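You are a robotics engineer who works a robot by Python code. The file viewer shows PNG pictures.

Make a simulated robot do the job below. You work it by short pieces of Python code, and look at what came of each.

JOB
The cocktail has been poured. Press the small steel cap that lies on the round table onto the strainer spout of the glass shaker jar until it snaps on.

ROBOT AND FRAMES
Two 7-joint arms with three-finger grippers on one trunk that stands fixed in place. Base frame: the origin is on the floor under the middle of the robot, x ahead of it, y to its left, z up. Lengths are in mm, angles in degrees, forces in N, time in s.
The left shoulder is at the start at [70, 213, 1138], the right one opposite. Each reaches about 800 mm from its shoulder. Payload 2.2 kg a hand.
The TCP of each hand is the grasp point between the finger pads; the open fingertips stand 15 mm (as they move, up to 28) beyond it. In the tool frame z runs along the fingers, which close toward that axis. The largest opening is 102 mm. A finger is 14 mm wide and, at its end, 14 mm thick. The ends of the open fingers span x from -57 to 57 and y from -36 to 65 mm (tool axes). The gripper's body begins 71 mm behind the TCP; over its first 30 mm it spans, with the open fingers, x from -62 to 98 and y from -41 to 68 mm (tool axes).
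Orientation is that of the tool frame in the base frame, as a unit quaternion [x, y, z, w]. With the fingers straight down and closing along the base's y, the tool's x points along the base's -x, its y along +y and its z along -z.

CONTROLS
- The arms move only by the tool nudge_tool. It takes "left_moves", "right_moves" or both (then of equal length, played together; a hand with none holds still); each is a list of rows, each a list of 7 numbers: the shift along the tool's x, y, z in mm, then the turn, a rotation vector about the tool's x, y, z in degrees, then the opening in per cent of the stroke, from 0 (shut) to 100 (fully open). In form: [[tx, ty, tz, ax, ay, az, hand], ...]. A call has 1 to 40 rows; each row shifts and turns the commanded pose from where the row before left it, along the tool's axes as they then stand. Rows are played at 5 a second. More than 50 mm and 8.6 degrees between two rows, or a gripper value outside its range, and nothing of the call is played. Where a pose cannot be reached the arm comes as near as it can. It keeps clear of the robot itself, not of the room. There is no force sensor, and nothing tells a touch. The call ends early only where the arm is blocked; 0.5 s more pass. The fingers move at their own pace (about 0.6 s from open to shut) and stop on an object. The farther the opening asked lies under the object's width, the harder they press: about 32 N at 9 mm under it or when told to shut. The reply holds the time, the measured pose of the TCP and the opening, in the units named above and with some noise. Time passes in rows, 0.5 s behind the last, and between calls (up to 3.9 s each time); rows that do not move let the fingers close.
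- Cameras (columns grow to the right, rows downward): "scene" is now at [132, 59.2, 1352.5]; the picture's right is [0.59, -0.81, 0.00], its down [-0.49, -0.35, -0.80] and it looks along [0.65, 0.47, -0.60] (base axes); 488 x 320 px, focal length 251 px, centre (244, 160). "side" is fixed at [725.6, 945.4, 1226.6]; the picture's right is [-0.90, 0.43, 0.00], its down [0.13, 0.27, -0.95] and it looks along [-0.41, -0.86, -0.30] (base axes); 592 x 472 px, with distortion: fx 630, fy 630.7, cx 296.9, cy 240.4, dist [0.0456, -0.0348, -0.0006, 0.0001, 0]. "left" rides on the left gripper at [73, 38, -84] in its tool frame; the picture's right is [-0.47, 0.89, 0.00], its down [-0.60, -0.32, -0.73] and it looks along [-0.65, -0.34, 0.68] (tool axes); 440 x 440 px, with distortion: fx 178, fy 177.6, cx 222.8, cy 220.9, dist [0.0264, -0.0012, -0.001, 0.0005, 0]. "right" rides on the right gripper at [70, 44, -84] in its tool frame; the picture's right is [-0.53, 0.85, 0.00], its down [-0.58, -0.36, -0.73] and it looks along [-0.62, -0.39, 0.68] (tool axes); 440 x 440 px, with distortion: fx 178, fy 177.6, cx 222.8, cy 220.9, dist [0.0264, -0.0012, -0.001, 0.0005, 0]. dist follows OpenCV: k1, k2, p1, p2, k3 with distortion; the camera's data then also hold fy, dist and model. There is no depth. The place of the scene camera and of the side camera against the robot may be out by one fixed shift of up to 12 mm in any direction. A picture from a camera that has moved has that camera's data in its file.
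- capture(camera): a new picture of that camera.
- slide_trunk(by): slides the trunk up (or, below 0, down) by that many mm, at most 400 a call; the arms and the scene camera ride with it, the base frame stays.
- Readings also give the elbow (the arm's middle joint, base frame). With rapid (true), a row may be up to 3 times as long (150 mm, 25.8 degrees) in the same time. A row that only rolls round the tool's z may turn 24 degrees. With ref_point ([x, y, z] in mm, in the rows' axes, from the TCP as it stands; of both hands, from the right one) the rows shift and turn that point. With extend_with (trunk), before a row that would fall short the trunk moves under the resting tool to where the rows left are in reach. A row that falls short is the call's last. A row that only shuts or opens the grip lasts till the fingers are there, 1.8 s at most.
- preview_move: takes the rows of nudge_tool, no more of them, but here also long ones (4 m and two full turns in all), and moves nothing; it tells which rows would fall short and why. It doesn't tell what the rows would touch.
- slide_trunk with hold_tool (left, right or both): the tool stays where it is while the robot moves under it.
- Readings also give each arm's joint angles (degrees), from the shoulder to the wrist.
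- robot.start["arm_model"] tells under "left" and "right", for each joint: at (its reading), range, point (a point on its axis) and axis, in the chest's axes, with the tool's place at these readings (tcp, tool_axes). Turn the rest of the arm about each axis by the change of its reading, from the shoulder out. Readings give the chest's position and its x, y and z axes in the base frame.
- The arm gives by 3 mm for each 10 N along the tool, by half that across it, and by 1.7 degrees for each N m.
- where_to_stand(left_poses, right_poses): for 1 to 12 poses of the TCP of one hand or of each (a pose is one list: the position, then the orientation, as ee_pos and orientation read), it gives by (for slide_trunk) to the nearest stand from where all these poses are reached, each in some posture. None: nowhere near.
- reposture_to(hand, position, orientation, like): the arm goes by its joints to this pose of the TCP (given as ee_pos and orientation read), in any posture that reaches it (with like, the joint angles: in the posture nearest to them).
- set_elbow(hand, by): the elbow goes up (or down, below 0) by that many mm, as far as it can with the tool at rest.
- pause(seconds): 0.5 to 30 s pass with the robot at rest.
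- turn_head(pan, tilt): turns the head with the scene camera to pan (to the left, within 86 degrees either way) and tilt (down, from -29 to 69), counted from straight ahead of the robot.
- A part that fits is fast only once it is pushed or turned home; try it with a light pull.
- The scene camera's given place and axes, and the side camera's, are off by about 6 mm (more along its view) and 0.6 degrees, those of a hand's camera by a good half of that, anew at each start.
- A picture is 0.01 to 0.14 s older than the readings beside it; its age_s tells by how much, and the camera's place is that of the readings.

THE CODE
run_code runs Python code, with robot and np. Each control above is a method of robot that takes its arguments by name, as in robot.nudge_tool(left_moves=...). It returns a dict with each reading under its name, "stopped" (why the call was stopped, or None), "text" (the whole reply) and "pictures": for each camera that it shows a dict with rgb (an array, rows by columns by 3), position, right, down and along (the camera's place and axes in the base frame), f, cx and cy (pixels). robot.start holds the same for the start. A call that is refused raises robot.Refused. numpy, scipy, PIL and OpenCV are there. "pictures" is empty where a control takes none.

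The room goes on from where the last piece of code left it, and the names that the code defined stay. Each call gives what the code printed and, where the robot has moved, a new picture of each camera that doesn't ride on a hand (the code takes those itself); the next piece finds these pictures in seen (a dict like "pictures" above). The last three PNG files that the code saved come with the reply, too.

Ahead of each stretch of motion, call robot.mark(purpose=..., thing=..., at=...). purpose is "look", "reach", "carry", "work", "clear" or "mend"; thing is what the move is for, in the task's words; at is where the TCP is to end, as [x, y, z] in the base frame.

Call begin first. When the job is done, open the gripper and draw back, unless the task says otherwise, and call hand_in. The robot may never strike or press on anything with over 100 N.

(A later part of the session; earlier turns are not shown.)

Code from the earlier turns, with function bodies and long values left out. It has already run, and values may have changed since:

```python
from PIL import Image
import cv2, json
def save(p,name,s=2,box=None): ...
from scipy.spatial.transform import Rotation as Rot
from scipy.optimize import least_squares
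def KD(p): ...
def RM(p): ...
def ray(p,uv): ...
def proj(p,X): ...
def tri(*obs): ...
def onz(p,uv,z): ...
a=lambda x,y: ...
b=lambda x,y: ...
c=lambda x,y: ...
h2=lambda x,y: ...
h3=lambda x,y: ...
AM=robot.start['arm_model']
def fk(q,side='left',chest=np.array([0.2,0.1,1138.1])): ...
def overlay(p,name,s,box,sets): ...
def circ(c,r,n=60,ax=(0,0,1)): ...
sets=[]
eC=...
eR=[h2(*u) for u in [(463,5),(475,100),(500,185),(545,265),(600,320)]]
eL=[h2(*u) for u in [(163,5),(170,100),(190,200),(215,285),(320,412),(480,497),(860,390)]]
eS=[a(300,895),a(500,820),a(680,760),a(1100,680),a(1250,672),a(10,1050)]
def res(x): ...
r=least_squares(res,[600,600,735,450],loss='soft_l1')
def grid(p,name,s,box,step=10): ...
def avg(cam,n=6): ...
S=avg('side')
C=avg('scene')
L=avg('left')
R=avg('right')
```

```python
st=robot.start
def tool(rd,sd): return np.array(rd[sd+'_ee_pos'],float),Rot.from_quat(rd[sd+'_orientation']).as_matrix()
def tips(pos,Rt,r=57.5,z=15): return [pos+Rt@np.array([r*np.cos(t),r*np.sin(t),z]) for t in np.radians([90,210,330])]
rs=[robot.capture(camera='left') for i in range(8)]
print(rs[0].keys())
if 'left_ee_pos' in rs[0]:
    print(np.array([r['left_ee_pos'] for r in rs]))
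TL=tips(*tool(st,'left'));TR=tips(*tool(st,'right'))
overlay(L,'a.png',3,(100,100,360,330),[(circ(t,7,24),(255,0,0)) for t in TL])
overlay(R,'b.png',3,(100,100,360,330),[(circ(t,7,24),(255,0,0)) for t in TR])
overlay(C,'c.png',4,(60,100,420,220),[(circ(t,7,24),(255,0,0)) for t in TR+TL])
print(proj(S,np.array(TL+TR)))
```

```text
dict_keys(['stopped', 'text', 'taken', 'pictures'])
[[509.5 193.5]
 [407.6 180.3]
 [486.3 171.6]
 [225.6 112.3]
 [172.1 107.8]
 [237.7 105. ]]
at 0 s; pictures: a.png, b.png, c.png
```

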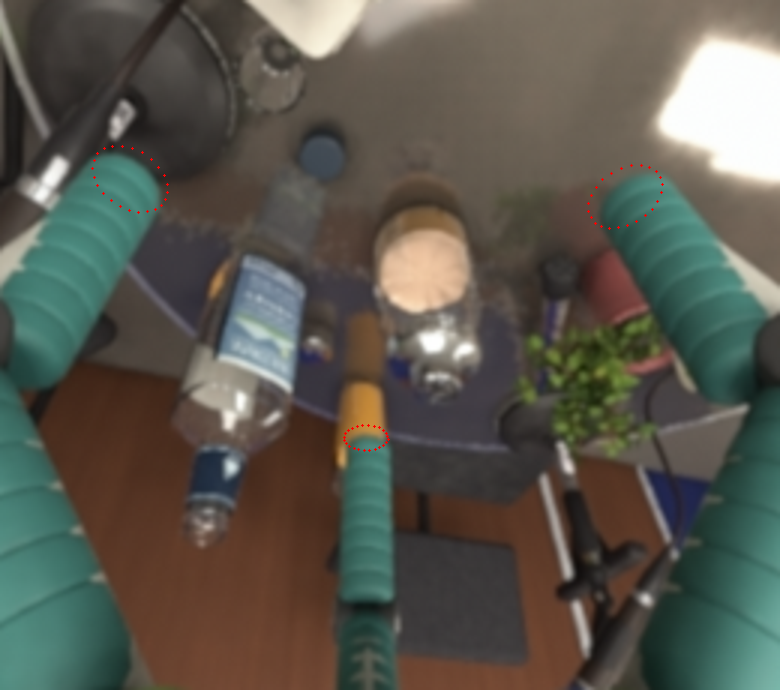

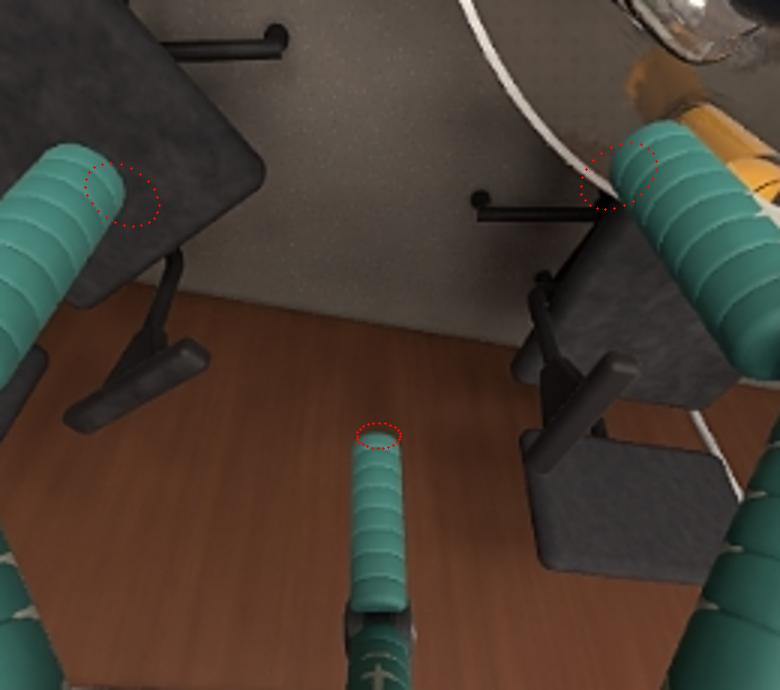

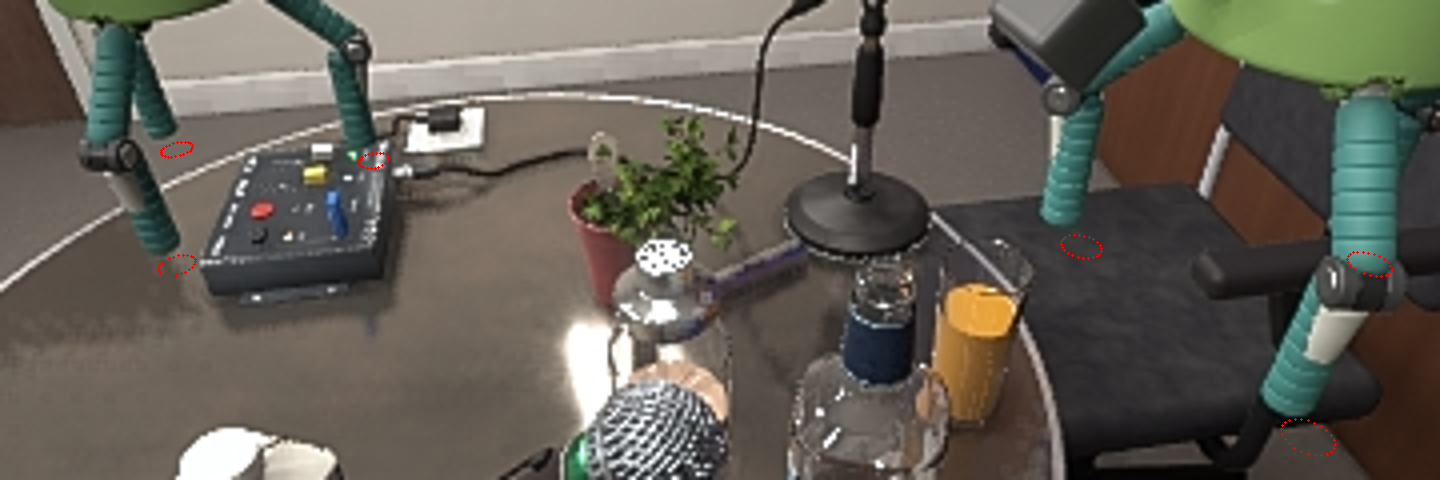

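```python
def corr(p,x):
    # x: shift in camera axes (mm), rotation in camera axes (deg)
    M=RM(p);q=dict(p);q['position']=np.array(p['position'])+M.T@x[:3]
    M2=Rot.from_rotvec(np.radians(x[3:6])).as_matrix()@M
    q['right'],q['down'],q['along']=M2;return q
z=lambda ox,oy,s:(lambda x,y:(ox+x/s-.5,oy+y/s-.5))
sa=z(150,0,3.4);la=z(100,100,3);ca=z(60,100,4);rb=z(260,0,6);sc=z(110,330,8);s25=z(0,0,2.5)
pl,Rl=tool(st,'left');pr,Rr=tool(st,'right')
known=[('S','l',0,sa(1250,657)),('S','l',1,sa(894,609)),('S','l',2,sa(1166,577)),('S','r',0,sa(271,371)),('S','r',1,sa(85,353)),('S','r',2,sa(313,344)),
 ('C','l',0,ca(161,130)),('C','l',2,ca(160,244)),('C','l',1,ca(360,143)),('C','r',0,ca(1060,214)),('C','r',2,ca(1289,401)),
 ('L','l',2,la(124,184)),('L','l',0,la(637,201)),('L','l',1,la(369,446)),
 ('R','r',2,la(87,176)),('R','r',0,la(652,152)),('R','r',1,la(377,443))]
lm={'spout':[('S',sc(1003,197)),('C',c(397,205)),('L',b(740,765))],
 'btop':[('S',a(823,75)),('C',c(728,240)),('L',b(198,1095)),('R',rb(815,595))],
 'blue':[('S',s25(821,1132)),('C',c(308,685)),('L',b(472,228))],
 'cap':[('S',sc(305,788)),('L',b(458,675)),('R',rb(410,600))],
 'juice':[('S',a(140,655)),('C',c(880,222))],
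 'mic':[('S',sa(662,555)),('C',h3(672,637)),('L',h2(88,517))],
 'carton':[('S',s25(1256,762)),('C',h3(345,645)),('L',h2(396,150))],
 'shot':[('S',s25(984,1025)),('C',h3(548,765))],
 'mb':[('S',s25(910,950)),('C',h3(636,905))],
 'm2b':[('C',c(690,105)),('R',rb(1010,990))],
 'micring':[('S',s25(1015,630)),('C',h3(500,713)),('L',h2(228,322))]}
cams0={'S':S,'C':C,'L':L,'R':R};names=list(lm)
X0=np.concatenate([tri(*[(cams0[k],u) for k,u in lm[n]])[0] for n in names])
def unpack(x): return {k:x[6*i:6*i+6] for i,k in enumerate('SCLR')}
def res(x):
    cc=unpack(x);cs={k:corr(cams0[k],cc[k]) for k in cc};r=[]
    T={'l':tips(pl+x[26:29],Rl,57+x[24],15+x[25]),'r':tips(pr+x[29:32],Rr,57+x[24],15+x[25])}
    for k,h,i,u in known:
        X=T[h][i]
        if k in 'LR': X=X-(x[26:29] if h=='l' else x[29:32])
        r+=list((proj(cs[k],X)[0]-u)/(0.7 if k in 'SC' else 1.2))
    for j,n in enumerate(names):
        for k,u in lm[n]: r+=list((proj(cs[k],x[32+3*j:35+3*j])[0]-u)/1.0)
    for k in 'SC': r+=list(cc[k][:3]/8)+list(cc[k][3:]/0.6)
    for k in 'LR': r+=list(cc[k][:3]/3)+list(cc[k][3:]/0.4)
    r+=[x[24]/1,x[25]/1.5]+list(x[26:32]/0.7)
    return np.array(r)
sol=least_squares(res,np.r_[np.zeros(32),X0],loss='soft_l1');CC=unpack(sol.x)
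np.set_printoptions(precision=2)
print(CC,sol.x[24:32]);print(sol.fun.round(1))
LM={n:sol.x[32+3*j:35+3*j] for j,n in enumerate(names)};print(LM)
Sc,Cc,Lc,Rc=[corr(cams0[k],CC[k]) for k in 'SCLR']
def rest(x):
    return [np.linalg.norm(onz(p,u,x[2])[:2]-x[:2])-x[3] for p,e in ((Cc,eC),(Rc,eR),(Lc,eL),(Sc,eS)) for u in e]
r=least_squares(rest,[600,600,735,450],loss='soft_l1');print(r.x,r.fun)
for zz in (900,915):
  print([onz(Rc,rb(*u),zz)[:2] for u in [(640,142),(740,220),(792,350),(540,665),(440,725),(330,650),(285,540),(380,360),(520,205)]])
```

```text
{'S': array([-4.23, -1.71,  4.15,  0.28, -0.01,  0.4 ]), 'C': array([ 7.72,  9.05,  0.05,  0.03,  0.15, -0.39]), 'L': array([-0.69, -1.1 ,  0.93,  0.17, -0.02,  0.08]), 'R': array([ 0.11,  0.09, 10.1 ,  0.37, -0.05, -0.1 ])} [ 1.43 -1.26 -0.01  0.18 -0.1  -0.03 -0.05  0.06]
[ 0.  -0.4 -0.3 -0.6  0.1  0.9  0.1 -0.4 -0.   0.1 -0.2  0.4  0.1  0.5
 -0.2  0.5  0.3 -0.8  0.2  0.2 -0.2 -0.2  0.2 -0.3 -0.   0.2 -0.4 -0.3
 -0.  -0.1 -0.2  0.4  0.4 -0.4  0.1  0.   0.   0.3  0.1  0.3 -0.1  0.6
  0.6 -1.3 -0.3  0.9 -0.1 -0.6 -0.3 -0.  -0.8  0.2  0.   0.   0.7  0.2
 -0.2  0.1  0.2  1.8  0.1  0.1  0.2 -0.2  0.4 -2.9  0.1  1.1  0.8 -0.
 -0.6  0.2 -0.6 -0.7 -0.2 -0.3 -0.2 -0.  -0.4  0.1 -0.4 -0.  -0.6  0.1
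  0.   0.   0.   0.   1.   0.3  2.8 -0.6 -0.3  0.1 -0.5 -0.2  0.5  0.5
 -0.   0.7  1.   1.1  0.   0.1  0.3 -0.6 -0.2 -0.4  0.3  0.4 -0.   0.2
  0.   0.   3.4  0.9 -0.1 -0.3  1.4 -0.8 -0.   0.3 -0.1 -0.  -0.1  0.1]
{'spout': array([538.33, 406.65, 925.84]), 'btop': array([ 508.11,  226.45, 1014.96]), 'blue': array([409.4 , 369.19, 746.24]), 'cap': array([597.85, 245.77, 758.38]), 'juice': array([716.45, 244.14, 876.45]), 'mic': array([ 308.49,  214.65, 1070.3 ]), 'carton': array([253.73, 467.06, 951.39]), 'shot': array([326.18, 381.94, 790.48]), 'mb': array([294.3 , 261.76, 760.34]), 'm2b': array([982.18, 494.86, 701.3 ]), 'micring': array([275.31, 320.14, 968.76])}
[506.67 608.56 726.49 497.29] [ -4.69   8.98  -0.69   1.91   3.98  -3.1    1.67  -1.38  -0.06  -1.35
  -4.98  -2.34   3.03   4.43   2.01   1.97  -3.19   1.23   5.88  16.99
  -3.15  13.58 -11.14  -3.32  -5.86  -3.12   1.57   1.54  -6.01]
[array([469.18, 254.61]), array([493.06, 271.58]), array([523.2 , 281.88]), array([561.83, 231.22]), array([563.24, 207.22]), array([527.81, 185.65]), array([497.  , 181.13]), array([474.86, 206.18]), array([465.59, 234.07])]
[array([464.79, 247.99]), array([487.57, 264.17]), array([516.33, 274.  ]), array([553.18, 225.67]), array([554.52, 202.78]), array([520.72, 182.2 ]), array([491.33, 177.89]), array([470.21, 201.78]), array([461.37, 228.39])]
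at 0 s; pictures: none, as the robot has not moved
```

```python
print('pot rim',tri((Cc,c(325,135)),(Lc,h2(622,425))),onz(Cc,c(325,270),727))
print('foliage',tri((Cc,c(400,100)),(Lc,b(1110,760))))
print('leaf tip', tri((Cc,c(486,165)),(Lc,b(950,770))), tri((Cc,c(486,165)),(Sc,sc(105,840))),tri((Lc,b(950,770)),(Sc,sc(105,840))))
print('muddler',onz(Cc,c(600,200),740),onz(Cc,c(470,255),740),onz(Lc,b(1030,505),740))
print('mictail',tri((Sc,s25(1072,728)),(Cc,h3(468,737)),(Lc,h2(285,243))))
# obstacles as capsules (a,b,r)
def vcap(x,y,z0,z1,r): return (np.array([x,y,z0]),np.array([x,y,z1]),r)
OB={'mic head':(LM['mic'],LM['mic']+.01,27),'mic body':(LM['mic'],LM['micring'],19),'mic tail':(LM['micring'],np.array([262,360,925.]),11),
'stand':vcap(294,262,730,1000,14),'carton':vcap(254,467,730,910,52),'neck':vcap(508,226,900,1003,20),'bottle':vcap(508,226,730,900,43),
'jar':vcap(538,407,730,848,45),'lid':vcap(538,407,860,875,37),'spout':vcap(538,407,880,912,22),'juice':vcap(716,244,730,862,38),'plant':vcap(735,505,730,860,85)}
for i,t in enumerate(np.radians([-15,75,165,255])): OB['bc%d'%i]=vcap(508+31*np.cos(t),226+31*np.sin(t),730,895,21)
def segd(a0,a1,b0,b1):
    t=np.linspace(0,1,25)[:,None];Pp=a0+(a1-a0)*t;d=b1-b0
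    s=np.clip((Pp-b0)@d/(d@d),0,1)[:,None]
    return np.linalg.norm(Pp-b0-s*d,axis=1).min()
def handcaps(tcp,Rt,gap=66):
    T=lambda v:tcp+Rt@np.array(v,float)
    cs={'body':(T([0,0,-90]),T([0,0,-120]),43),'neckw':(T([0,0,-120]),T([0,0,-213]),37),'cam':(T([73,38,-84]),T([76,40,-88]),24),'box':(T([-33,19,-85]),T([-33,19,-110]),24)}
    for i,t in enumerate(np.radians([90,210,330])):
        u=np.array([np.cos(t),np.sin(t),0]);r=gap/2+7
        cs['f%d'%i]=(T(u*r+[0,0,20]),T(u*r+[0,0,-20]),8)
        cs['k%d'%i]=(T(u*(r+6)+[0,0,-22]),T(u*32+[0,0,-71]),12)
    return cs
def armcaps(pts,axs):
    return {'upper':(pts[1],pts[3],46),'elbow':(pts[3]-axs[3]*15,pts[3]+axs[3]*15,46),'fore':(pts[4],pts[5],40),'fore0':(pts[3],pts[4],42),'wrist':(pts[5]-axs[5]*15,pts[5]+axs[5]*15,40)}
def clear(q,cz,gap=66,skip=()):
    pts,axs,tcp,Rt,_=fk(q,'left',np.array([0.2,0.1,cz]))
    cs={**armcaps(pts,axs),**handcaps(tcp,Rt,gap)}
    return {(k,o):segd(v[0],v[1],w[0],w[1])-v[2]-w[2] for k,v in cs.items() for o,w in OB.items() if o not in skip}
def worst(d,n=6): return [(k,round(float(v))) for k,v in sorted(d.items(),key=lambda kv:kv[1])[:n]]
def Rof(phi0,tilt=0,az=0):
    x=np.array([np.cos(np.radians(phi0)),np.sin(np.radians(phi0)),0]);zz=np.array([0,0,-1.])
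    R0=np.array([x,np.cross(zz,x),zz]).T
    return Rot.from_rotvec(np.radians(tilt)*np.array([-np.sin(np.radians(az)),np.cos(np.radians(az)),0])).as_matrix()@R0
from scipy.optimize import minimize
rng_=np.array(AM['left']['range'])
def best(tilt,az0=85,phi0=110,target=np.array([598,246,755.]),q0=None):
    def parts(x):
        pts,axs,tcp,Rt,_=fk(x[:7],'left',np.array([0.2,0.1,x[7]]))
        return np.r_[tcp-target,100*Rot.from_matrix(Rt@Rof(x[9],tilt,x[8]).T).as_rotvec()]
    x0=np.r_[q0 if q0 is not None else [70,35,-20,40,90,-70,0],1120,az0,phi0,0]
    lo=np.r_[rng_[:,0]+4,900,0,-180,-100];hi=np.r_[rng_[:,1]-4,1400,180,360,100]
    r0=least_squares(lambda x:np.r_[parts(x),1e-3*(x-x0)],x0,bounds=(lo,hi))
    keys=[k for k,v in clear(r0.x[:7],r0.x[7]).items() if v<110]
    def ineq(x):
        pts,axs,tcp,Rt,_=fk(x[:7],'left',np.array([0.2,0.1,x[7]]));cs={**armcaps(pts,axs),**handcaps(tcp,Rt)}
        return np.array([segd(cs[k][0],cs[k][1],OB[o][0],OB[o][1])-cs[k][2]-OB[o][2]+(10 if k[0] in 'fk' and len(k)==2 else 0) for k,o in keys])-x[10]
    r=minimize(lambda x:-x[10],r0.x,method='SLSQP',bounds=list(zip(lo,hi)),constraints=[{'type':'eq','fun':parts},{'type':'ineq','fun':ineq}],options={'maxiter':60})
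    return r.x
np.set_printoptions(precision=1)
import time;t0=time.time()
B={}
for tl in (8,14,20):
    x=best(tl);B[tl]=x;print(tl,x,fk(x[:7],'left',np.array([0,0,x[7]]))[0][[3,5]],worst(clear(x[:7],x[7]),8),time.time()-t0)
pv=robot.preview_move(left_moves=[[-100,0,0,0,0,0,100]]);print(pv)
```

```text
pot rim (array([653.68, 560.2 , 837.19]), array([0.5, 0.5])) [653.8  572.14 727.  ]
foliage (array([671.09, 516.48, 867.14]), array([1.26, 1.26]))
leaf tip (array([670.58, 455.69, 848.18]), array([0.62, 0.62])) (array([649.09, 431.41, 878.06]), array([7.81, 7.81])) (array([649.57, 450.62, 880.72]), array([15.49, 15.49]))
muddler [800.76 460.4  740.  ] [706.36 496.35 740.  ] [639.77 522.18 740.  ]
mictail (array([264.27, 361.02, 924.01]), array([5.9 , 2.23, 6.52]))
8 [  86.9   23.1 -130.4   44.4  129.7  -59.4  -44.6 1127.1   82.9  126.
    9.7] [[ 354.5  311.5 1093. ]
 [ 601.5  275.4  966.4]] [(('k2', 'bottle'), 9), (('k2', 'bc1'), 9), (('body', 'bc0'), 10), (('upper', 'mic head'), 10), (('upper', 'mic body'), 10), (('body', 'bottle'), 11), (('fore', 'neck'), 11), (('f2', 'bottle'), 12)] 6.5657196044921875
14 [  87.3   23.6 -136.    43.   143.2  -57.   -90.7 1129.    89.1   88.6
   13.5] [[ 353.   315.7 1095.1]
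 [ 598.7  297.6  962.2]] [(('k1', 'bc0'), 4), (('f1', 'bc0'), 10), (('k1', 'bottle'), 12), (('upper', 'mic body'), 14), (('upper', 'mic head'), 14), (('body', 'bottle'), 14), (('body', 'bc0'), 14), (('f1', 'bottle'), 19)] 12.309611082077026
20 [  79.9   26.2 -118.5   36.2  134.7  -63.7  -20.9 1132.2   87.7  162.
    4. ] [[ 345.   323.7 1069.4]
 [ 600.7  319.1  955.7]] [(('k2', 'bottle'), -6), (('f2', 'bc0'), -4), (('k2', 'bc0'), -2), (('f2', 'bottle'), 0), (('cam', 'jar'), 4), (('upper', 'mic body'), 4), (('k2', 'bc1'), 6), (('f2', 'bc1'), 16)] 20.785101890563965
{'stopped': None, 'text': 'every row is in reach', 'every row is in reach': '', 'pictures': {}}
at 0 s; pictures: scene, side
```

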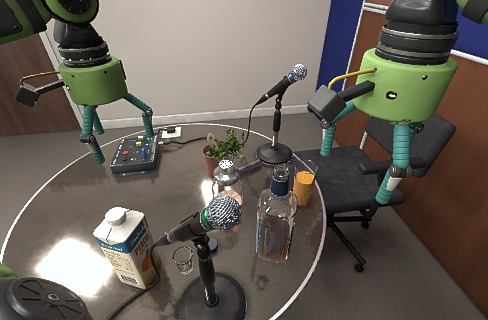

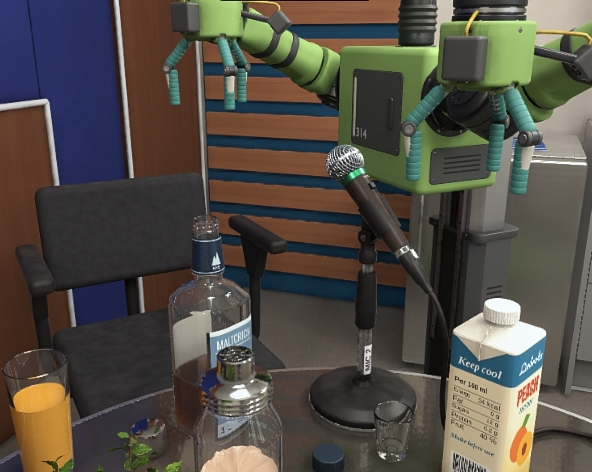

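```python
OB['plant']=vcap(670,525,730,850,75)
def jac(q,cz):
    pts,axs,tcp,Rt,_=fk(q,'left',np.array([0.2,0.1,cz]))
    return np.array([np.r_[np.cross(a_,tcp-p_),200*a_] for p_,a_ in zip(pts,axs)]).T,tcp,Rt
def ik(q,pos,Rg,cz=1138.1,n=30):
    q=np.array(q,float)
    for i in range(n):
        J,tcp,Rt=jac(q,cz);e=np.r_[pos-tcp,200*Rot.from_matrix(Rg@Rt.T).as_rotvec()]
        if np.linalg.norm(e)<.01:break
        dq=np.degrees(J.T@np.linalg.solve(J@J.T+25*np.eye(6),e));q+=dq*min(1,5/np.abs(dq).max())
    return q
def swivel(q,d,cz=1138.1):
    _,tcp,Rt=jac(q,cz);q=np.array(q,float)
    for i in range(int(abs(d))):
        J,_,_=jac(q,cz);nv=np.linalg.svd(J)[2][-1];nv=nv*np.sign(nv[2]);q=ik(q+nv/abs(nv[2])*np.sign(d),tcp,Rt,cz)
    return q
G=np.array([598,246,762.]);RG=Rof(116,13,85)
qg=ik(B[14][:7],G,RG,n=100)
for d in (-20,-10,0,10,20,30):
    q=swivel(qg,d);print(d,q,fk(q)[0][3],worst(clear(q,1138.1),6))
H=np.array([603,290,1030.])
q=qg.copy()
for t in np.linspace(0,1,8):
    q=ik(q,G+(H-G)*t,RG);print(q,fk(q)[0][3],worst(clear(q,1138.1),3))
qh=q
q0=np.array(st['left_joint angles'])
for t in np.linspace(0,1,11):
    q=q0+(qh-q0)*t;f_=fk(q);print(f_[2],f_[3][:,2],worst(clear(q,1138.1,100),2))
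from scipy.spatial.transform import Slerp
def rows_to(p0,R0,poses):
    rows=[]
    for p1,R1,g in poses:
        rows.append(list(map(float,np.r_[R0.T@(p1-p0),np.degrees(Rot.from_matrix(R0.T@R1).as_rotvec()),g])));p0,R0=p1,R1
    return rows
def line(p0,R0,p1,R1,n,g0,g1,ease=True):
    out=[];rv=Rot.from_matrix(R0.T@R1).as_rotvec()
    for i in range(1,n+1):
        t=i/n
        if ease:t=0.5*t+0.5*(1-np.cos(np.pi*t))/2
        out.append((p0+(p1-p0)*t,R0@Rot.from_rotvec(rv*t).as_matrix(),g0+(g1-g0)*t))
    return out
print(robot.preview_move(left_moves=rows_to(pl,Rl,line(pl,Rl,H,RG,14,100,70)+line(H,RG,G,RG,10,70,70)))['text'])
```

```text
-20 [  91.    15.5 -160.2   40.8  170.4  -55.1  -72.6] [ 363.8  284.7 1116.3] [(('upper', 'mic head'), 2), (('upper', 'mic body'), 10), (('body', 'bottle'), 14), (('body', 'bc0'), 14), (('fore', 'neck'), 15), (('k2', 'bc1'), 16)]
-10 [  89.5   18.6 -150.2   40.8  158.6  -56.1  -68.3] [ 360.3  296.  1110.8] [(('upper', 'mic head'), 7), (('upper', 'mic body'), 13), (('body', 'bottle'), 14), (('body', 'bc0'), 14), (('k2', 'bc1'), 16), (('f2', 'bottle'), 17)]
0 [  87.5   21.3 -140.2   40.8  147.3  -57.7  -64.5] [ 356.6  305.8 1103.7] [(('upper', 'mic head'), 10), (('body', 'bottle'), 14), (('upper', 'mic body'), 14), (('body', 'bc0'), 14), (('k2', 'bc1'), 16), (('f2', 'bottle'), 17)]
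10 [  85.1   23.6 -130.2   40.8  136.7  -59.9  -61.3] [ 352.7  314.  1095.1] [(('upper', 'mic head'), 13), (('upper', 'mic body'), 14), (('body', 'bottle'), 14), (('body', 'bc0'), 14), (('k2', 'bc1'), 16), (('f2', 'bottle'), 17)]
20 [  82.3   25.4 -120.2   40.8  126.7  -62.4  -58.7] [ 348.7  320.3 1085.7] [(('upper', 'mic body'), 12), (('body', 'bottle'), 14), (('body', 'bc0'), 14), (('k2', 'bc1'), 16), (('upper', 'mic head'), 16), (('f2', 'bottle'), 17)]
30 [  79.2   26.7 -110.2   40.8  117.2  -65.2  -56.8] [ 344.8  324.8 1075.4] [(('upper', 'mic body'), 9), (('body', 'bottle'), 14), (('body', 'bc0'), 14), (('k2', 'bc1'), 16), (('f2', 'bottle'), 17), (('cam', 'jar'), 17)]
[  87.5   21.3 -140.2   40.8  147.3  -57.7  -64.5] [ 356.6  305.8 1103.7] [(('upper', 'mic head'), 10), (('body', 'bottle'), 14), (('upper', 'mic body'), 14)]
[  93.9   23.9 -141.3   46.8  146.5  -59.   -62.5] [ 354.   319.2 1134.9] [(('cam', 'jar'), 16), (('body', 'bottle'), 17), (('body', 'bc0'), 19)]
[  99.4   25.8 -142.    50.5  146.   -61.5  -61.2] [ 349.4  328.6 1161.4] [(('k2', 'bc1'), 23), (('cam', 'lid'), 24), (('body', 'bottle'), 24)]
[ 104.3   27.1 -142.4   52.4  145.8  -64.8  -60.5] [ 343.7  335.1 1184.3] [(('k2', 'bc1'), 28), (('f2', 'bc1'), 28), (('k1', 'bc0'), 28)]
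[ 108.6   27.9 -142.5   52.6  145.9  -68.9  -60.2] [ 337.9  338.9 1204. ] [(('f2', 'bc1'), 32), (('f1', 'bc0'), 32), (('f2', 'bottle'), 35)]
[ 112.2   28.1 -142.4   51.4  146.2  -73.6  -60.3] [ 332.6  340.1 1220.7] [(('f2', 'bc1'), 45), (('f2', 'bottle'), 45), (('f1', 'bottle'), 49)]
[ 115.1   27.8 -142.1   48.4  146.7  -78.9  -60.9] [ 328.8  338.3 1234.3] [(('k1', 'neck'), 64), (('f1', 'neck'), 64), (('f2', 'bottle'), 67)]
[ 117.1   26.6 -141.6   43.4  147.3  -85.1  -62. ] [ 327.5  332.7 1244.6] [(('f1', 'neck'), 68), (('f2', 'neck'), 74), (('k1', 'neck'), 80)]
[ 311.   468.3 1110.1] [-0.  0. -1.] [(('f2', 'carton'), 122), (('f0', 'carton'), 138)]
[ 322.8  470.3 1064.3] [ 0.  -0.2 -1. ] [(('f2', 'carton'), 85), (('f0', 'carton'), 90)]
[ 344.9  456.  1020.1] [ 0.  -0.5 -0.9] [(('f2', 'carton'), 56), (('f0', 'carton'), 62)]
[374.  428.2 982.2] [-0.  -0.6 -0.8] [(('f2', 'carton'), 54), (('cam', 'carton'), 58)]
[406.2 391.7 953.3] [-0.1 -0.7 -0.7] [(('cam', 'carton'), 47), (('f2', 'mic body'), 65)]
[438.1 352.6 934.2] [-0.1 -0.7 -0.7] [(('k0', 'lid'), 28), (('k0', 'jar'), 34)]
[468.8 317.3 924.7] [-0.2 -0.7 -0.7] [(('k0', 'lid'), 8), (('f1', 'bottle'), 10)]
[499.3 291.5 925.5] [-0.2 -0.7 -0.7] [(('f1', 'neck'), -16), (('f1', 'bottle'), -6)]
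[531.7 278.8 939.5] [-0.2 -0.5 -0.8] [(('f1', 'neck'), 4), (('f1', 'bottle'), 10)]
[567.  279.5 972.1] [-0.1 -0.4 -0.9] [(('f1', 'neck'), 32), (('k1', 'neck'), 36)]
[ 603.  290. 1030.] [-0.  -0.2 -1. ] [(('f1', 'neck'), 65), (('f2', 'neck'), 74)]
left hand would fall short: row 14, 17, 18, 19, 20, 21, 22, 23, 24 (row 14: joint 1, 2 at its end (1 is at the shoulder); short by 8.0 mm and 1.0 degrees; another posture of the arm reaches the last pose; with extend_with the robot looks for a place from which the rows are in reach)
at 0 s; pictures: scene, side
```

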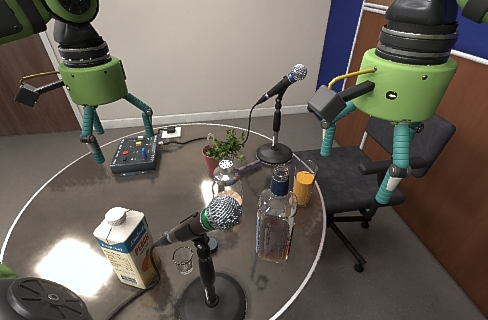

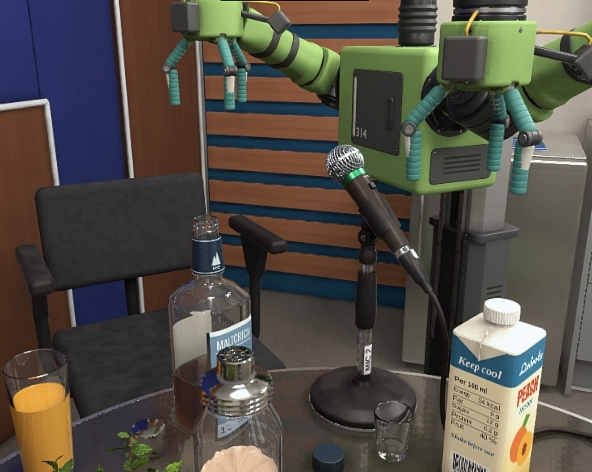

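```python
qg=swivel(qg,6)
def along(q,poses,cz=1138.1):
    out=[]
    for p,Rr_,g in poses:
        q=ik(q,p,Rr_,cz);out.append(q)
    return out
H2=np.array([600,280,980.])
qH2=along(qg,line(G,RG,H2,RG,10,0,0))[-1]
for Hh,Rh in [((540,350,1130),Rof(130,5,85)),((540,330,1150),Rof(130,10,120)),((500,380,1150),Rof(140,0,85)),((480,350,1200),Rof(140,10,160)),((560,320,1120),Rof(120,13,150)),((450,420,1130),Rof(150,0,85)),((380,440,1130),Rof(160,0,85))]:
    Hh=np.array(Hh,float);q1=along(qH2,line(H2,RG,Hh,Rh,10,0,0))[-1]
    tr=[q0+(q1-q0)*t for t in np.linspace(0,1,15)]
    print(Hh,q1,'minz',min(fk(q)[2][2] for q in tr).round(),'clear',min((worst(clear(q,1138.1,100),1)[0] for q in tr),key=lambda kv:kv[1]))
```

```text
[ 540.  350. 1130.] [ 136.    35.5 -142.8   57.2  136.   -93.6  -44. ] minz 982.0 clear (('f1', 'neck'), 10)
[ 540.  330. 1150.] [ 140.3   38.  -141.1   63.1  137.   -89.2  -40.3] minz 1002.0 clear (('f1', 'neck'), 15)
[ 500.  380. 1150.] [ 146.7   39.8 -148.7   68.   131.9  -93.7  -32.5] minz 995.0 clear (('f1', 'neck'), 25)
[ 480.  350. 1200.] [ 158.1   43.6 -146.7   78.1  132.3  -90.3  -25.4] minz 1030.0 clear (('f1', 'neck'), 52)
[ 560.  320. 1120.] [ 139.9   40.  -140.9   71.7  131.5  -77.7  -45.5] minz 997.0 clear (('f1', 'neck'), -2)
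[ 450.  420. 1130.] [ 157.8   49.6 -156.3   81.   127.   -91.9  -22.1] minz 1001.0 clear (('f2', 'mic body'), 51)
[ 380.  440. 1130.] [ 177.3   59.2 -166.4   94.8  121.7  -96.5   -8.9] minz 1018.0 clear (('f2', 'mic body'), 46)
at 0 s; pictures: none, as the robot has not moved
```

```python
def pathinfo(qa,qb,gap=100):
    tr=[qa+(qb-qa)*t for t in np.linspace(0,1,15)];F=[fk(q) for q in tr];Pp=np.array([f[2] for f in F])
    d=Pp[-1]-Pp[0];d/=np.linalg.norm(d);dev=np.linalg.norm((Pp-Pp[0])-np.outer((Pp-Pp[0])@d,d),axis=1).max()
    return dict(dip=round(min(Pp[0,2],Pp[-1,2])-Pp[:,2].min()),dev=round(dev),tilt=round(max(np.degrees(np.arccos(-f[3][2,2])) for f in F)),clear=min((worst(clear(q,1138.1,gap),1)[0] for q in tr),key=lambda kv:kv[1]))
H2=np.array([600,285,990.])
qH2=along(qg,line(G,RG,H2,RG,10,0,0))[-1];print(qH2,worst(clear(qH2,1138.1,100),4))
for M_,Rm_ in [((430,440,1100),Rof(155,0,85)),((480,420,1100),Rof(145,10,85)),((450,430,1120),Rof(150,15,85))]:
    M_=np.array(M_,float);qm=along(qH2,line(H2,RG,M_,Rm_,12,0,0))[-1]
    for d in range(5):
        qm=swivel(qm,20)
        print(M_,qm,fk(qm)[0][3],pathinfo(q0,qm),pathinfo(qm,qH2))
```

```text
[ 113.6   30.3 -135.6   49.7  140.4  -79.9  -58.4] [(('k1', 'neck'), 59), (('f1', 'neck'), 60), (('f2', 'bottle'), 65), (('f2', 'bc1'), 67)]
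code11:5: RuntimeWarning: invalid value encountered in arccos
  return dict(dip=round(min(Pp[0,2],Pp[-1,2])-Pp[:,2].min()),dev=round(dev),tilt=round(max(np.degrees(np.arccos(-f[3][2,2])) for f in F)),clear=min((worst(clear(q,1138.1,gap),1)[0] for q in tr),key=lambda kv:kv[1]))
Traceback (most recent call last):
  File "code11", line 12, in <module>
    print(M_,qm,fk(qm)[0][3],pathinfo(q0,qm),pathinfo(qm,qH2))
                                             ~~~~~~~~^^^^^^^^
  File "code11", line 5, in pathinfo
    return dict(dip=round(min(Pp[0,2],Pp[-1,2])-Pp[:,2].min()),dev=round(dev),tilt=round(max(np.degrees(np.arccos(-f[3][2,2])) for f in F)),clear=min((worst(clear(q,1138.1,gap),1)[0] for q in tr),key=lambda kv:kv[1]))
                                                                                   ~~~~~^^^^^^^^^^^^^^^^^^^^^^^^^^^^^^^^^^^^^^^^^^^^^^^^^^^
ValueError: cannot convert float NaN to integer
at 0 s; pictures: none, as the robot has not moved
```

```python
def pathinfo(qa,qb,gap=100):
    tr=[qa+(qb-qa)*t for t in np.linspace(0,1,15)];F=[fk(q) for q in tr];Pp=np.array([f[2] for f in F])
    d=Pp[-1]-Pp[0];d/=np.linalg.norm(d);dev=np.linalg.norm((Pp-Pp[0])-np.outer((Pp-Pp[0])@d,d),axis=1).max()
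    return dict(dip=round(min(Pp[0,2],Pp[-1,2])-Pp[:,2].min()),dev=round(dev),tilt=round(max(np.degrees(np.arccos(min(1,-f[3][2,2]))) for f in F)),clear=min((worst(clear(q,1138.1,gap),1)[0] for q in tr),key=lambda kv:kv[1]))
for M_,Rm_ in [((430,440,1100),Rof(155,0,85)),((480,420,1100),Rof(145,10,85)),((500,420,1060),Rof(140,10,85))]:
    M_=np.array(M_,float);qm=along(qH2,line(H2,RG,M_,Rm_,12,0,0))[-1]
    for d in range(5):
        qm=swivel(qm,20)
        print(M_,qm,fk(qm)[0][3],pathinfo(q0,qm),pathinfo(qm,qH2))
```

```text
[ 430.  440. 1100.] [ 152.5   64.2 -141.2   87.2  112.5  -99.1  -11.7] [ 158.2  477.1 1258.3] {'dip': 88, 'dev': 96, 'tilt': 23, 'clear': (('f2', 'carton'), 55)} {'dip': 0, 'dev': 22, 'tilt': 13, 'clear': (('f1', 'neck'), 51)}
[ 430.  440. 1100.] [ 139.2   68.9 -121.2   87.2  105.7 -106.2   -9.1] [ 167.4  485.8 1228.1] {'dip': 75, 'dev': 80, 'tilt': 19, 'clear': (('f2', 'carton'), 57)} {'dip': 0, 'dev': 7, 'tilt': 13, 'clear': (('f1', 'neck'), 43)}
[ 430.  440. 1100.] [ 124.5   70.8 -101.2   87.2  100.4 -111.9   -7.8] [ 176.9  489.  1204.6] {'dip': 63, 'dev': 70, 'tilt': 15, 'clear': (('f2', 'carton'), 63)} {'dip': 0, 'dev': 10, 'tilt': 14, 'clear': (('f1', 'neck'), 29)}
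[ 430.  440. 1100.] [ 109.3   70.9  -81.2   87.2   95.5 -117.2   -6.9] [ 187.   489.1 1183.6] {'dip': 52, 'dev': 61, 'tilt': 12, 'clear': (('f2', 'carton'), 70)} {'dip': 0, 'dev': 27, 'tilt': 17, 'clear': (('f1', 'neck'), 11)}
[ 430.  440. 1100.] [  94.4   69.2  -61.2   87.2   90.  -123.    -6.6] [ 199.3  486.4 1162. ] {'dip': 42, 'dev': 54, 'tilt': 9, 'clear': (('f2', 'carton'), 78)} {'dip': 4, 'dev': 45, 'tilt': 20, 'clear': (('f1', 'neck'), -7)}
[ 480.  420. 1100.] [ 136.2   57.4 -129.9   69.5  121.2  -98.9  -28.1] [ 208.7  455.6 1256. ] {'dip': 94, 'dev': 100, 'tilt': 30, 'clear': (('f2', 'carton'), 57)} {'dip': 0, 'dev': 11, 'tilt': 13, 'clear': (('f1', 'neck'), 52)}
[ 480.  420. 1100.] [ 124.9   60.8 -109.8   69.5  112.  -105.4  -24.8] [ 215.9  463.4 1227.7] {'dip': 80, 'dev': 85, 'tilt': 26, 'clear': (('f2', 'carton'), 62)} {'dip': 0, 'dev': 3, 'tilt': 14, 'clear': (('f1', 'neck'), 44)}
[ 480.  420. 1100.] [ 112.5   61.8  -89.8   69.5  103.9 -111.5  -22.7] [ 225.1  465.6 1202.4] {'dip': 66, 'dev': 75, 'tilt': 22, 'clear': (('f2', 'carton'), 68)} {'dip': 0, 'dev': 12, 'tilt': 16, 'clear': (('f1', 'neck'), 32)}
[ 480.  420. 1100.] [ 100.2   60.7  -69.8   69.5   95.5 -117.9  -21.5] [ 236.6  463.3 1178.1] {'dip': 54, 'dev': 68, 'tilt': 18, 'clear': (('f2', 'carton'), 77)} {'dip': 0, 'dev': 25, 'tilt': 18, 'clear': (('f1', 'neck'), 19)}
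[ 480.  420. 1100.] [  88.9   57.4  -49.9   69.5   85.6 -125.2  -21.4] [ 251.7  455.5 1153.1] {'dip': 43, 'dev': 65, 'tilt': 15, 'clear': (('f2', 'carton'), 86)} {'dip': 1, 'dev': 39, 'tilt': 19, 'clear': (('f1', 'neck'), 10)}
[ 500.  420. 1060.] [ 129.1   56.5 -128.4   67.6  120.4  -93.9  -34.6] [ 224.9  452.6 1241. ] {'dip': 74, 'dev': 95, 'tilt': 30, 'clear': (('f0', 'spout'), 40)} {'dip': 0, 'dev': 7, 'tilt': 13, 'clear': (('f1', 'neck'), 53)}
[ 500.  420. 1060.] [ 118.    59.7 -108.4   67.6  110.6 -100.4  -31.5] [ 229.4  460.1 1212.6] {'dip': 60, 'dev': 83, 'tilt': 26, 'clear': (('f2', 'carton'), 52)} {'dip': 0, 'dev': 3, 'tilt': 14, 'clear': (('f1', 'neck'), 45)}
[ 500.  420. 1060.] [ 106.    60.6  -88.4   67.6  101.8 -106.7  -29.7] [ 236.2  462.1 1186.5] {'dip': 47, 'dev': 76, 'tilt': 22, 'clear': (('f2', 'carton'), 59)} {'dip': 0, 'dev': 15, 'tilt': 16, 'clear': (('f1', 'neck'), 34)}
[ 500.  420. 1060.] [  94.    59.4  -68.4   67.6   92.8 -113.2  -28.8] [ 245.6  459.3 1161.1] {'dip': 35, 'dev': 71, 'tilt': 18, 'clear': (('f2', 'carton'), 68)} {'dip': 2, 'dev': 26, 'tilt': 18, 'clear': (('f1', 'neck'), 21)}
[ 500.  420. 1060.] [  83.2   55.8  -48.4   67.6   82.2 -120.5  -29.1] [ 258.4  450.7 1134.8] {'dip': 25, 'dev': 68, 'tilt': 15, 'clear': (('f2', 'carton'), 78)} {'dip': 5, 'dev': 38, 'tilt': 18, 'clear': (('f1', 'neck'), 10)}
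at 0 s; pictures: none, as the robot has not moved
```

```python
M_=np.array([480,430,1070.]);Rm_=Rof(145,12,140)
qm=along(qH2,line(H2,RG,M_,Rm_,12,0,0))[-1];qm=swivel(qm,-72-qm[2])
pi_=pathinfo(q0,qm);print(qm,pi_,pathinfo(qm,qH2))
def quat(Rm): return [float(v) for v in Rot.from_matrix(Rm).as_quat()]
def fl(v): return [float(x) for x in v]
def show(rd):
    global cur
    cur=rd
    q=np.array(rd['left_joint angles']);cz=rd['chest position'][2]
    print('stopped',rd['stopped'],'t',rd['t'],'pos',rd['left_ee_pos'],'gap',rd['left_finger_gap'],'q',q,'elbow',rd['left_elbow'],'cz',cz)
    print('z axis',np.round(tool(rd,'left')[1][:,2],3).tolist(),'fk',fk(q,'left',np.array(rd['chest position']))[2],worst(clear(q,cz,rd['left_finger_gap']),6))
if pi_['dip']<48 and pi_['clear'][1]>50:
    robot.mark(purpose='reach',thing='small steel cap',at=fl(M_))
    rd=robot.reposture_to(hand='left',position=fl(M_),orientation=quat(Rm_),like=fl(qm));show(rd);rd1=rd
    L1=avg('left');S1=avg('side');C1=avg('scene')
    save(L1,'a.png',2.5);save(S1,'b.png',2);save(C1,'c.png',2.5)
```

```text
[  97.3   70.8  -72.3   83.8   95.3 -103.9  -19.8] {'dip': 30, 'dev': 58, 'tilt': 16, 'clear': (('f2', 'carton'), 71)} {'dip': 6, 'dev': 33, 'tilt': 18, 'clear': (('f1', 'neck'), 16)}
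stopped None t 3.0 pos [479.3, 430.6, 1068.5] gap 100.0 q [  91.6   70.2  -65.    83.7   93.3 -105.6  -19.9] elbow [198.1, 486.5, 1153.9] cz 1139.5
z axis [0.157, -0.137, -0.978] fk [ 479.3  431.6 1069.1] [(('f0', 'spout'), 124), (('f1', 'spout'), 125), (('f1', 'neck'), 134), (('elbow', 'carton'), 140), (('f2', 'spout'), 141), (('f0', 'lid'), 142)]
at 3 s; pictures: scene, side, a.png, b.png, c.png
```

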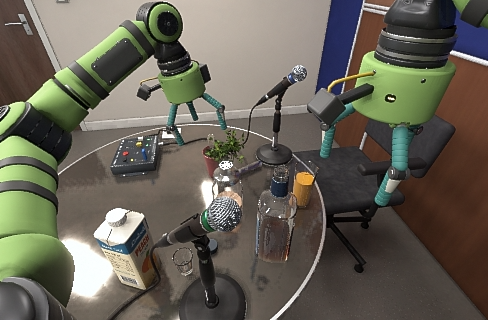

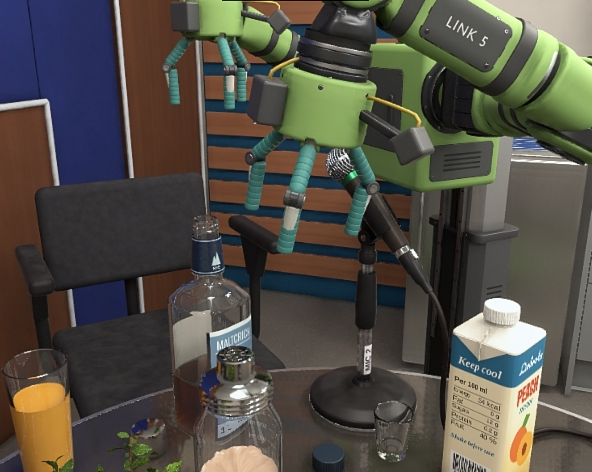

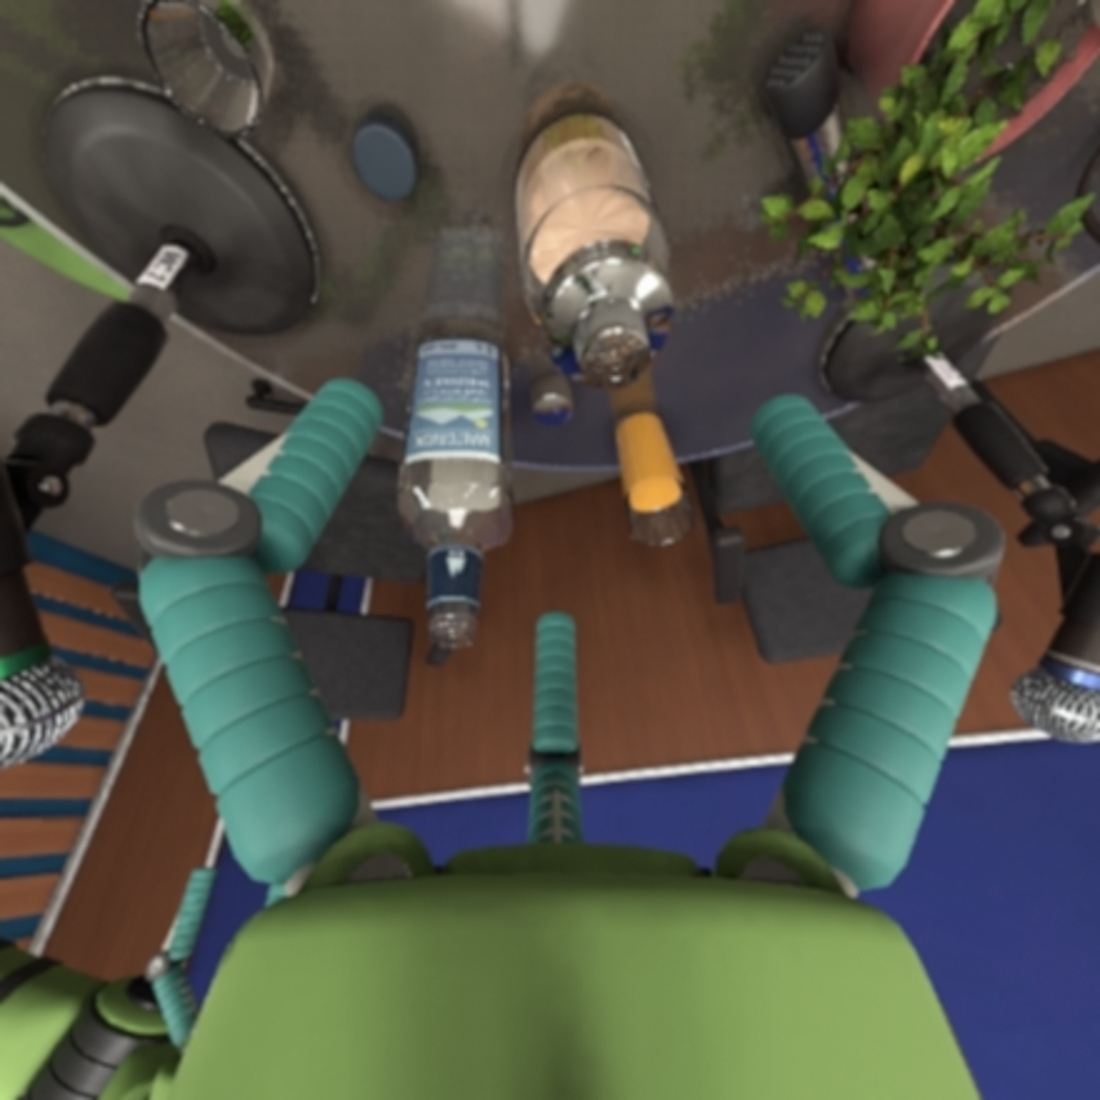

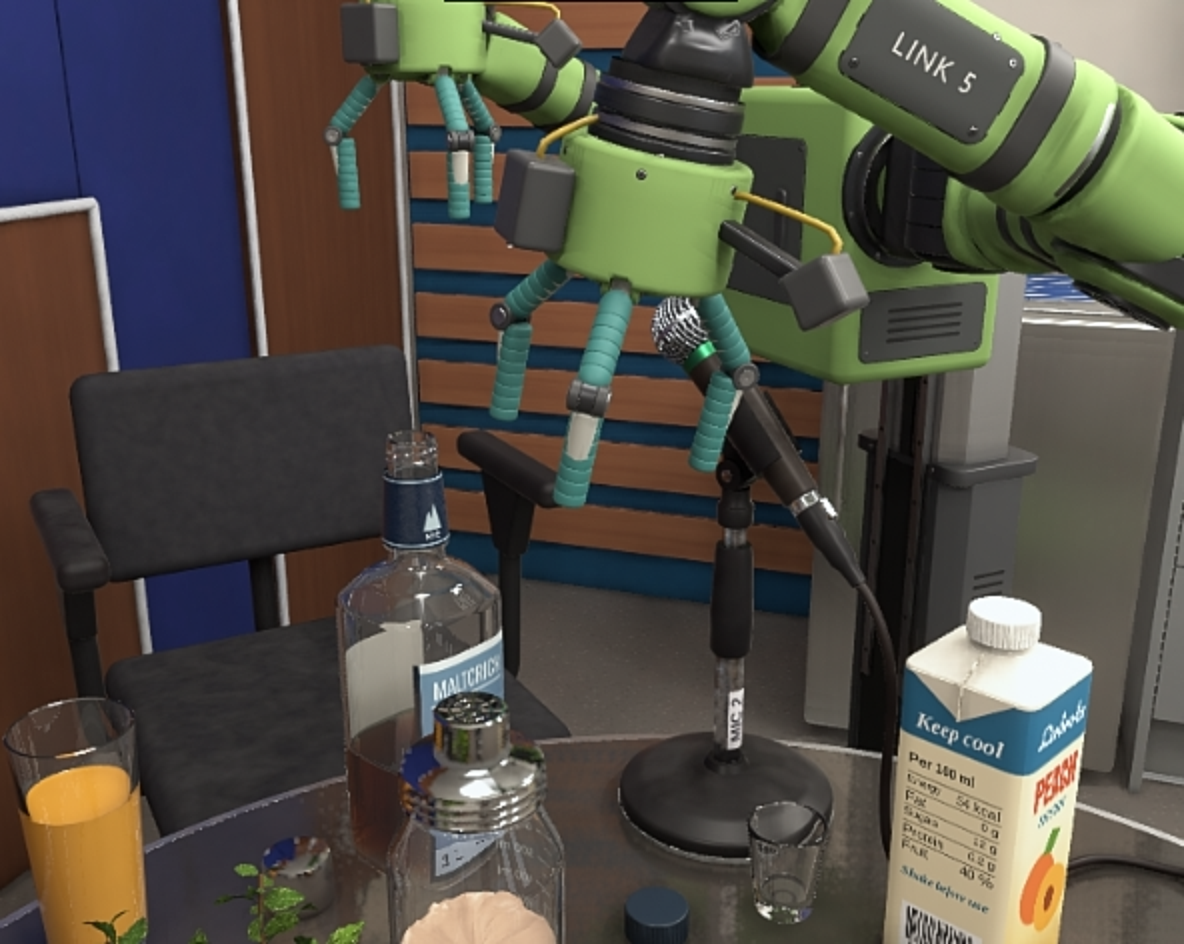

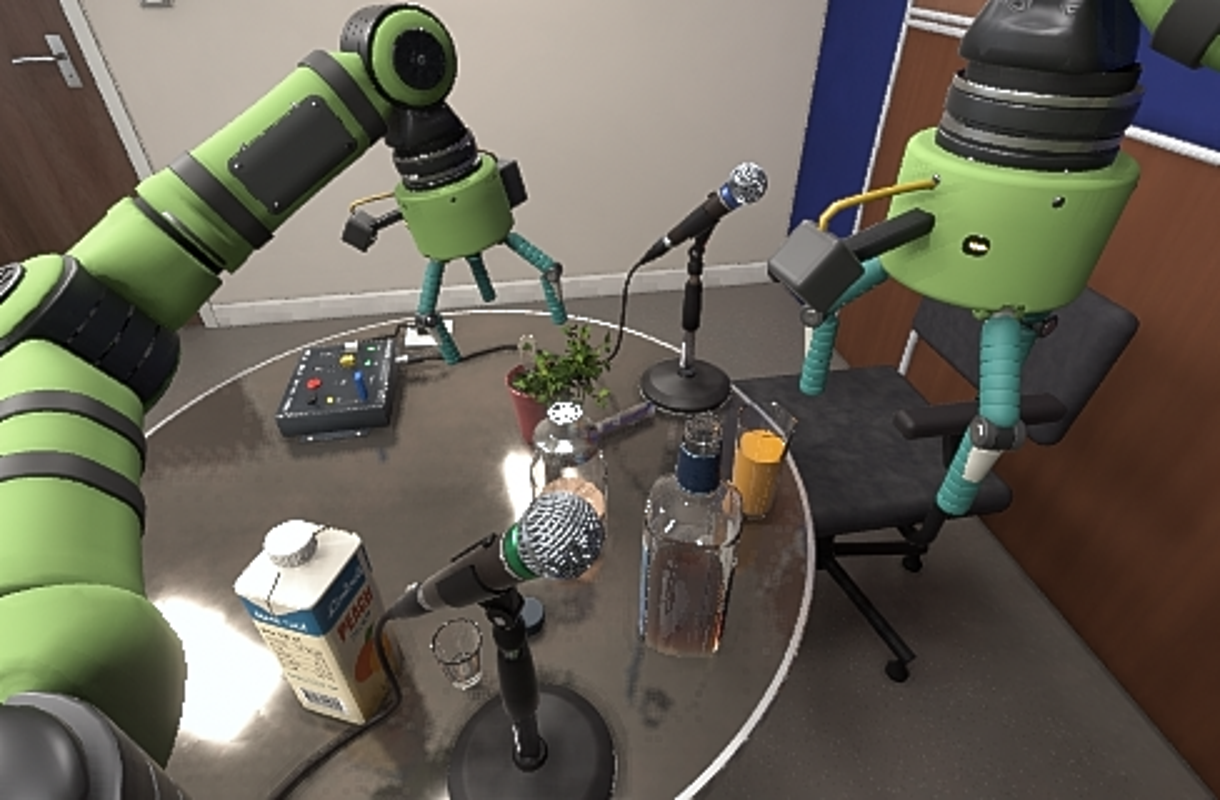

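```python
def silh(p,caps):
    out=[]
    for k,(a0,a1,r) in caps.items():
        d=a1-a0
        Pp=np.linspace(a0,a1,25);v=Pp-p['position'];n=np.cross(v,d);n/=np.linalg.norm(n,axis=1)[:,None]
        out+= [Pp+r*n,Pp-r*n]
        for e in (a0,a1): out.append(circ(e,r,30,ax=e-p['position']))
    return np.vstack(out)
def robotcaps(rd):
    q=np.array(rd['left_joint angles']);pts,axs,tcp,Rt,_=fk(q,'left',np.array(rd['chest position']))
    return {**armcaps(pts,axs),**handcaps(*tool(rd,'left'),rd['left_finger_gap'])}
S1c,C1c,L1c=corr(S1,CC['S']),corr(C1,CC['C']),corr(L1,CC['L'])
overlay(S1c,'a.png',2.5,(0,0,592,472),[(silh(S1c,robotcaps(rd1)),(255,0,0)),(silh(S1c,OB),(255,255,0))])
overlay(C1c,'b.png',3,(0,0,488,320),[(silh(C1c,robotcaps(rd1)),(255,0,0)),(silh(C1c,OB),(255,255,0))])
def sq(z,hs=42,rc=20,ang=30,c=(508,226)):
    out=[]
    for i in range(4):
        t0=np.radians(ang+45+90*i);cc=np.array(c)+(hs-rc)*2**.5*np.array([np.cos(t0),np.sin(t0)])
        for t in np.linspace(t0-np.pi/4,t0+np.pi/4,8): out.append([*(cc+rc*np.array([np.cos(t),np.sin(t)])),z])
    out=np.array(out);return np.vstack([np.linspace(out[i],out[(i+1)%32],2 if i%8!=7 else 8) for i in range(32)])
overlay(L1c,'c.png',7,(145,70,295,270),[(circ([538.3,406.6,926],18.5),(255,0,0)),(circ([598,246,757],22,30),(255,0,0)),(circ([598,246,727],22,30),(255,0,0)),(sq(727),(255,255,0)),(sq(910),(255,255,0)),(circ(LM['btop'],15,30),(255,255,0))])
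```

```text
at 3 s; pictures: a.png, b.png, c.png
```

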